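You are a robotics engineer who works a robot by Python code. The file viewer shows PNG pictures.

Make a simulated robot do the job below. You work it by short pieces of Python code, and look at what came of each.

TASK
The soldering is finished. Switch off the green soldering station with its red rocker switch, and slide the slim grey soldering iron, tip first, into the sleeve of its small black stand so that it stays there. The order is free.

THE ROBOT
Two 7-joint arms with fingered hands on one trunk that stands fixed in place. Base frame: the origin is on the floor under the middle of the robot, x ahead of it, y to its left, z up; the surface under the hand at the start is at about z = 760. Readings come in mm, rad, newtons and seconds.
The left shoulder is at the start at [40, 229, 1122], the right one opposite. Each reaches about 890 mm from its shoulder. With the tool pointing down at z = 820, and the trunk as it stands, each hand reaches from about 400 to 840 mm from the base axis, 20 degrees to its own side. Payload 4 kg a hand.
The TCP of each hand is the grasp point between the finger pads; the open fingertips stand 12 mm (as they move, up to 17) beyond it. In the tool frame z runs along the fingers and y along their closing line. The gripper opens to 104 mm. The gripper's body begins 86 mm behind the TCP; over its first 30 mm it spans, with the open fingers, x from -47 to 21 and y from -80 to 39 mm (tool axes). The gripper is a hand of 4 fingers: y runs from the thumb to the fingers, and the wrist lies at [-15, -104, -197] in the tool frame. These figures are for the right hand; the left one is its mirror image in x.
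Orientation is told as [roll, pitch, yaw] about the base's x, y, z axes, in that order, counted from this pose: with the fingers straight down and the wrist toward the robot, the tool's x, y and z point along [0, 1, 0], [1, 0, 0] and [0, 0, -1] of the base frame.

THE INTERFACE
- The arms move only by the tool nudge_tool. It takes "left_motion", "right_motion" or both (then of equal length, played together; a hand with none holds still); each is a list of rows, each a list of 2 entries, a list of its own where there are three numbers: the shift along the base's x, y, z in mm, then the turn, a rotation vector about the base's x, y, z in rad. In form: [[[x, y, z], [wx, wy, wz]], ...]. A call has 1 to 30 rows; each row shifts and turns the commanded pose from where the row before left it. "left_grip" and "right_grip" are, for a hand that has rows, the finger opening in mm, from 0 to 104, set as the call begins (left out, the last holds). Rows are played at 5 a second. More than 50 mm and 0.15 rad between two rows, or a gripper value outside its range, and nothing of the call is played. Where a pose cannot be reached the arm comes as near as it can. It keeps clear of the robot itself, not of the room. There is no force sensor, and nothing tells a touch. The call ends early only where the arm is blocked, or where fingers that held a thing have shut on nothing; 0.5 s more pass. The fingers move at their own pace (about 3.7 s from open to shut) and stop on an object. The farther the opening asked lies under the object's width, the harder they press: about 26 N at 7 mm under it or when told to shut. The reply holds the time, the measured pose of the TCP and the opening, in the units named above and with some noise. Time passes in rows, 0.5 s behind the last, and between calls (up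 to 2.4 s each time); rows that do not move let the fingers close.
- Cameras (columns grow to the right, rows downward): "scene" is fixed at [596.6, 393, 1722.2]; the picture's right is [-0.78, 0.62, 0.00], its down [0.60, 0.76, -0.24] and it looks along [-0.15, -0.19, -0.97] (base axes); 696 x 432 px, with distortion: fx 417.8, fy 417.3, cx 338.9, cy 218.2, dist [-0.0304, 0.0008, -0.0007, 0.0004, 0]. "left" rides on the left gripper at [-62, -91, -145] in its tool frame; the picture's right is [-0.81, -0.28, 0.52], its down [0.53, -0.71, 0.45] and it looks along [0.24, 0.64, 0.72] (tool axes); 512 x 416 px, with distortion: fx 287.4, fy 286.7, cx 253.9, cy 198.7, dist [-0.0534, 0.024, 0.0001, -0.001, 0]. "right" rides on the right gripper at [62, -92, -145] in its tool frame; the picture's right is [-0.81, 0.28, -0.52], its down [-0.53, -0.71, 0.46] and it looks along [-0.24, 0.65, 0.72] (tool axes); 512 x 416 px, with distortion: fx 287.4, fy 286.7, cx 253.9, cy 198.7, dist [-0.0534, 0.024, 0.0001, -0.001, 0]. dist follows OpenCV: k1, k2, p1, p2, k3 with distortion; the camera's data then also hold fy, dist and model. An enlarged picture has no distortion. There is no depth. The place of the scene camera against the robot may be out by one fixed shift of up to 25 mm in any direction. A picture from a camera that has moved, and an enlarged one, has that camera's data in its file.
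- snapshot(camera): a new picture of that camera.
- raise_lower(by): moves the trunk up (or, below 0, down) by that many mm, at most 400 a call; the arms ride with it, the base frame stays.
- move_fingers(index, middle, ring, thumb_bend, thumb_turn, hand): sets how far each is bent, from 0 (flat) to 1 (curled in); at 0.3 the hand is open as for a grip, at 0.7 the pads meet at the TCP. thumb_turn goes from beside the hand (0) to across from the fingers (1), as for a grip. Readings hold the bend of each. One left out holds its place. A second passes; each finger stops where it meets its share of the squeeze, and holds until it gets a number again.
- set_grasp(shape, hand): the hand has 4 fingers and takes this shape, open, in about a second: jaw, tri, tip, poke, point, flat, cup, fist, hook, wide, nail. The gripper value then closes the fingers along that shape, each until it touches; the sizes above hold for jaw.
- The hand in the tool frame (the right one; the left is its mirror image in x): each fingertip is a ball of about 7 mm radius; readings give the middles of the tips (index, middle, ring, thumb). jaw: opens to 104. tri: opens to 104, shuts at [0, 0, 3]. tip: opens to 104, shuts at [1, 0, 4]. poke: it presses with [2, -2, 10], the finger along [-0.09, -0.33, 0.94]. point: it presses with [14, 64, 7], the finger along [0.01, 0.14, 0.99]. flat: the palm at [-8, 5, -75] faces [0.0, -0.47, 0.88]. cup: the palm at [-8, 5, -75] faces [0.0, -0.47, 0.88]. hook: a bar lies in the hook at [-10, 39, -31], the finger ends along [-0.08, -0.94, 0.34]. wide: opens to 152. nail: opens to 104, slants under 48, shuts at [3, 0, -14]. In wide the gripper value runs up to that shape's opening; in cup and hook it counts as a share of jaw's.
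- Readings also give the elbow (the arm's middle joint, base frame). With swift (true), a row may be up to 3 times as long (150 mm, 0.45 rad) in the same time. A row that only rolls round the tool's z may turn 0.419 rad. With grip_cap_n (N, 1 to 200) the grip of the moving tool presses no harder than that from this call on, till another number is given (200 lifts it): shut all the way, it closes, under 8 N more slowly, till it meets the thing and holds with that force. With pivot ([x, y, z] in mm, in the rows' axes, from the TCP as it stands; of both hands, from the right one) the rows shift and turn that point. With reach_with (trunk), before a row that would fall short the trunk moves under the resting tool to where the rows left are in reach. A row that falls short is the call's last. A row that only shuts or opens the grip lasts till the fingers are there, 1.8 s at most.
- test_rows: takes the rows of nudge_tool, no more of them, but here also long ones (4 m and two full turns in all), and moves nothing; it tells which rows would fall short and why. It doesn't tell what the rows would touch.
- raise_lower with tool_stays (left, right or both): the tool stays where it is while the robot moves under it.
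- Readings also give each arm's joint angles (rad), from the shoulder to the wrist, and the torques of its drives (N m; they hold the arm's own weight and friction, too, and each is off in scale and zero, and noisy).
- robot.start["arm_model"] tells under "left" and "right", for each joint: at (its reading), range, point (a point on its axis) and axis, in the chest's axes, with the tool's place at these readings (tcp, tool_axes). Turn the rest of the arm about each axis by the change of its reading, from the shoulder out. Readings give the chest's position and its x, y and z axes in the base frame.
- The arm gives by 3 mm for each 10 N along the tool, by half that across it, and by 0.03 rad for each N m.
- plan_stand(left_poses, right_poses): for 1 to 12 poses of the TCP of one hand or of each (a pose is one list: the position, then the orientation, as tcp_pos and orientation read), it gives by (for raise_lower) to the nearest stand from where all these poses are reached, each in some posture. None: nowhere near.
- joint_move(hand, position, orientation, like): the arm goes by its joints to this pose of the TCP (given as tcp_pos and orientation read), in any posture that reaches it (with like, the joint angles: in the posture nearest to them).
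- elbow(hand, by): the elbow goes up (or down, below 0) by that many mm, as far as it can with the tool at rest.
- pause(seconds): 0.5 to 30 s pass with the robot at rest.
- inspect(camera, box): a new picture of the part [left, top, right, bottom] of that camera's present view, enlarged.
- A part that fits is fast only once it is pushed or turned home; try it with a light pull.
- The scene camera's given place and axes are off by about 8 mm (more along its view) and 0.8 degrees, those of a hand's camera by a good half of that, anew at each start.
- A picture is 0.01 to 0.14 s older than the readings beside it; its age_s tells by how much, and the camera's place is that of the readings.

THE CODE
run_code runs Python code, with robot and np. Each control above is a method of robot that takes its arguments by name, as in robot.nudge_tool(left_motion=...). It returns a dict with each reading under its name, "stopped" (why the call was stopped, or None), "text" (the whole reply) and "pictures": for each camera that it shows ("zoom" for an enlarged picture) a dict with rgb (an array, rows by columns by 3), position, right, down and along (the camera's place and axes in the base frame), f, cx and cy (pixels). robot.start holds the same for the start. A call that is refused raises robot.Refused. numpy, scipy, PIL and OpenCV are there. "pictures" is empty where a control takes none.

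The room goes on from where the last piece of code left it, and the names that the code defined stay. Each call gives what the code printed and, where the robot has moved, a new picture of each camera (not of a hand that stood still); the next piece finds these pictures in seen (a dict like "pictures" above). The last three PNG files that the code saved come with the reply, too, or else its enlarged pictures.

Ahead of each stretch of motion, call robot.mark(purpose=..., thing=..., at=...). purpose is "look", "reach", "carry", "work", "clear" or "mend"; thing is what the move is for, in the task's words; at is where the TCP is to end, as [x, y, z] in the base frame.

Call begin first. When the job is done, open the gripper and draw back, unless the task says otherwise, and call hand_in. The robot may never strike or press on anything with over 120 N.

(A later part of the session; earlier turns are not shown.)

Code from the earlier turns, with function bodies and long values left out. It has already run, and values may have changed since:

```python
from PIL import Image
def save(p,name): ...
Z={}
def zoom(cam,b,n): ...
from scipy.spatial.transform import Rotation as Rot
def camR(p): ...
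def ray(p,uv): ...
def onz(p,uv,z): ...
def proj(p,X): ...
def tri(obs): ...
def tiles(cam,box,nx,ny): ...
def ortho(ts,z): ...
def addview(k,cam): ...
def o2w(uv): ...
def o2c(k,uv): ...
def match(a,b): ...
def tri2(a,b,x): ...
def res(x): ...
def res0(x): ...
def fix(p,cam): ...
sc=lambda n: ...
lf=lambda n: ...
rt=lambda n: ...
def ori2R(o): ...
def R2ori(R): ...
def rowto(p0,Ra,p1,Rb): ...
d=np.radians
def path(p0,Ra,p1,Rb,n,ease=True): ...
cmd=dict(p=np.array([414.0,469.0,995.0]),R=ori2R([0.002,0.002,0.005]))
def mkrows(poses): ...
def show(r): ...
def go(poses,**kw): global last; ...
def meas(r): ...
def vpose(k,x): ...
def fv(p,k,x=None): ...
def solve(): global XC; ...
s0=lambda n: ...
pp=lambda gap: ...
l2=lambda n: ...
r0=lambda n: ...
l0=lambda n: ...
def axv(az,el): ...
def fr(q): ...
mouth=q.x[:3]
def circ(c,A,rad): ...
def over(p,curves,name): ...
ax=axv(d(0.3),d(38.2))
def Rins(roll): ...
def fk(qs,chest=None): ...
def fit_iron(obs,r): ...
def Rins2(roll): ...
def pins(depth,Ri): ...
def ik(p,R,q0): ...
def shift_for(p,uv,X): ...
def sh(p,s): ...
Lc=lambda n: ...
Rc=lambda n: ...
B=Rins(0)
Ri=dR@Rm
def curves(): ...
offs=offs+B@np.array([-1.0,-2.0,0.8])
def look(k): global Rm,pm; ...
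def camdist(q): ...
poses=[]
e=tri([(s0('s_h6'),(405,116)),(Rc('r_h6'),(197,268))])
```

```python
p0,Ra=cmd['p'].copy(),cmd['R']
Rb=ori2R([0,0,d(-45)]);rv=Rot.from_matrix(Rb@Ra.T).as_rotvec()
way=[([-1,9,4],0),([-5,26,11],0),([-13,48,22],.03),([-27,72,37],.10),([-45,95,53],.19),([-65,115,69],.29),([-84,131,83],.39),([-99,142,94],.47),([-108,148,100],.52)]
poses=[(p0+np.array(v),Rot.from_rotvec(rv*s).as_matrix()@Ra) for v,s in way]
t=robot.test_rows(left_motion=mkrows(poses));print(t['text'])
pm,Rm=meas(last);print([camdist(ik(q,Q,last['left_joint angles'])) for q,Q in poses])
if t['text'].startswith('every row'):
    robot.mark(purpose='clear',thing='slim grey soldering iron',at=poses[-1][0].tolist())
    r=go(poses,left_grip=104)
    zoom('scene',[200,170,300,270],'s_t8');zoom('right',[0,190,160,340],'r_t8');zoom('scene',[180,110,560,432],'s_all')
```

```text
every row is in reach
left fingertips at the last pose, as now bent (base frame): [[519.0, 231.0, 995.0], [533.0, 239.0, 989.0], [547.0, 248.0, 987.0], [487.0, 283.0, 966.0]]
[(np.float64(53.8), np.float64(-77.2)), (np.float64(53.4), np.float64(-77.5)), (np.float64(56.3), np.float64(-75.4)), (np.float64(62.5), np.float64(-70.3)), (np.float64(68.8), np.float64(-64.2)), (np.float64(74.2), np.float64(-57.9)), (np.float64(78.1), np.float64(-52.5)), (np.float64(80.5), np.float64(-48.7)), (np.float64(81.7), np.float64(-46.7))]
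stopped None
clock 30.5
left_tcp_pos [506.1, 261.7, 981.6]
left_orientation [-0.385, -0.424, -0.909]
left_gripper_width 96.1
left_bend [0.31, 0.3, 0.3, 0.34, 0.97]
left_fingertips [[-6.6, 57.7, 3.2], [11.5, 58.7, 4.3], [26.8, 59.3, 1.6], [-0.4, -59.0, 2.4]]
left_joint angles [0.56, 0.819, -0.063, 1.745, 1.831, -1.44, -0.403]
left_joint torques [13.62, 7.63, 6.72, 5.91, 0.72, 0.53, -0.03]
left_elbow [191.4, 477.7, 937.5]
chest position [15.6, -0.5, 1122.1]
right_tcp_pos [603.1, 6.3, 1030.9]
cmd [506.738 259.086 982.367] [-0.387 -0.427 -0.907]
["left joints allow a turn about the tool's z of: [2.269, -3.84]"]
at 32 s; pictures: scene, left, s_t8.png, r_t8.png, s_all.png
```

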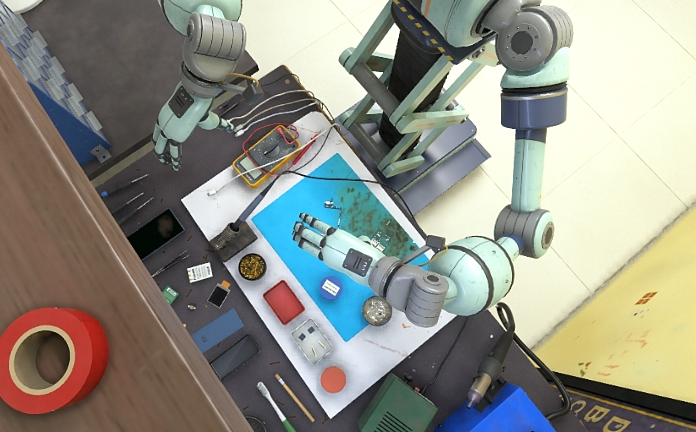

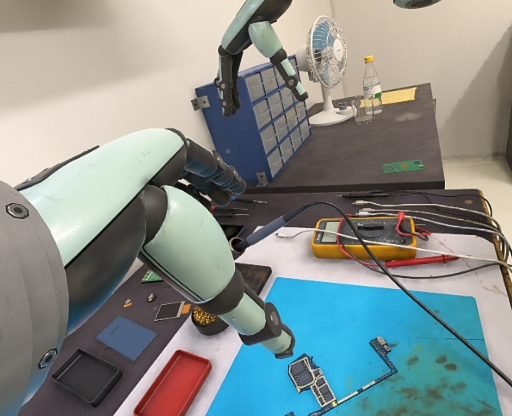

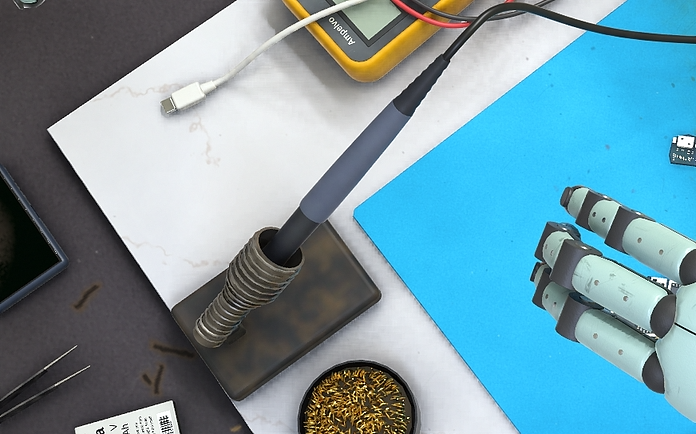

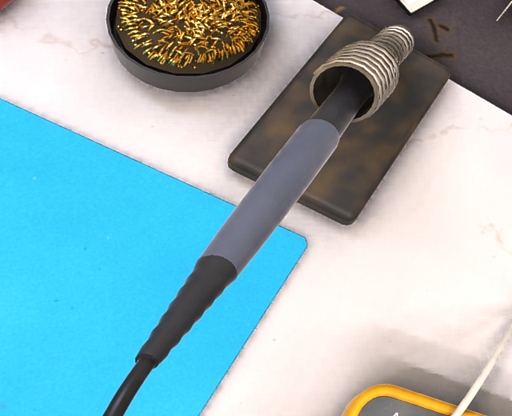

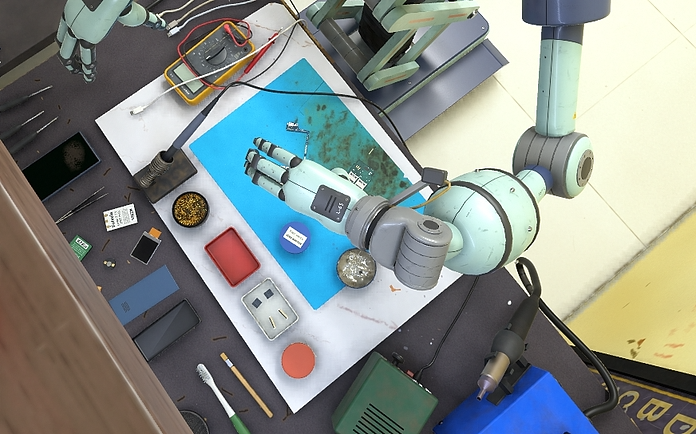

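```python
e=tri([(s0('s_t8'),(445,57)),(Rc('r_t8'),(147,361))]);g=tri([(s0('s_t8'),(404,106)),(Rc('r_t8'),(217,270))])
print(e,(e[0]-mouth)@B,'depth',205-np.linalg.norm(e[0]-mouth),171.5-np.linalg.norm(g[0]-mouth))
zoom('scene',[395,370,435,400],'sw_end');zoom('scene',[320,150,420,250],'mat_end')
```

```text
(array([534.356,  97.177, 909.399]), [0.0, 0.0]) [-131.146    8.357   22.391] depth 71.69395047850952 71.74669761576945
at 34 s; pictures: sw_end.png, mat_end.png
```

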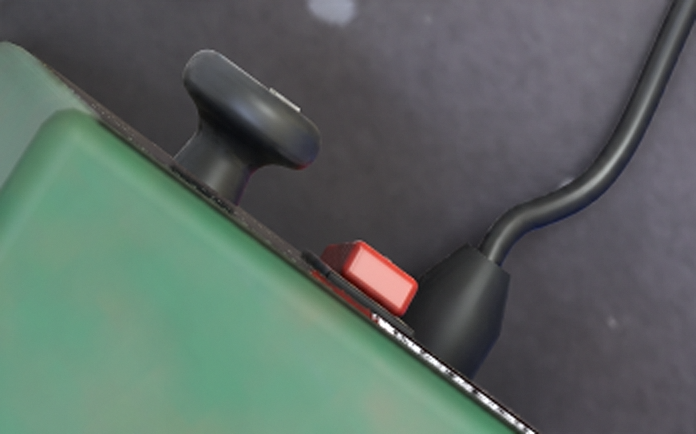

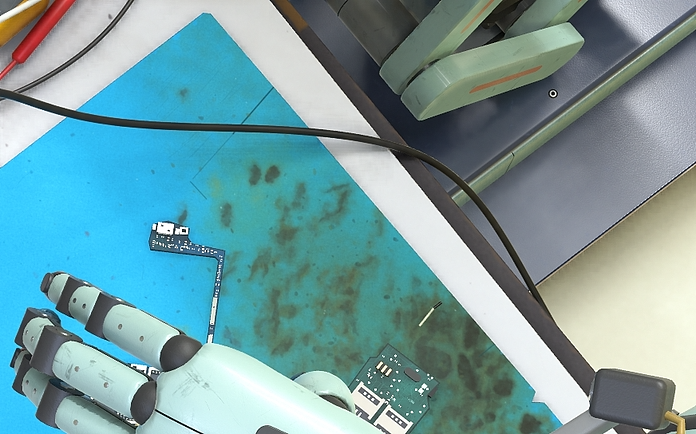

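Request:
hand_in()

```text
Handed in.
```

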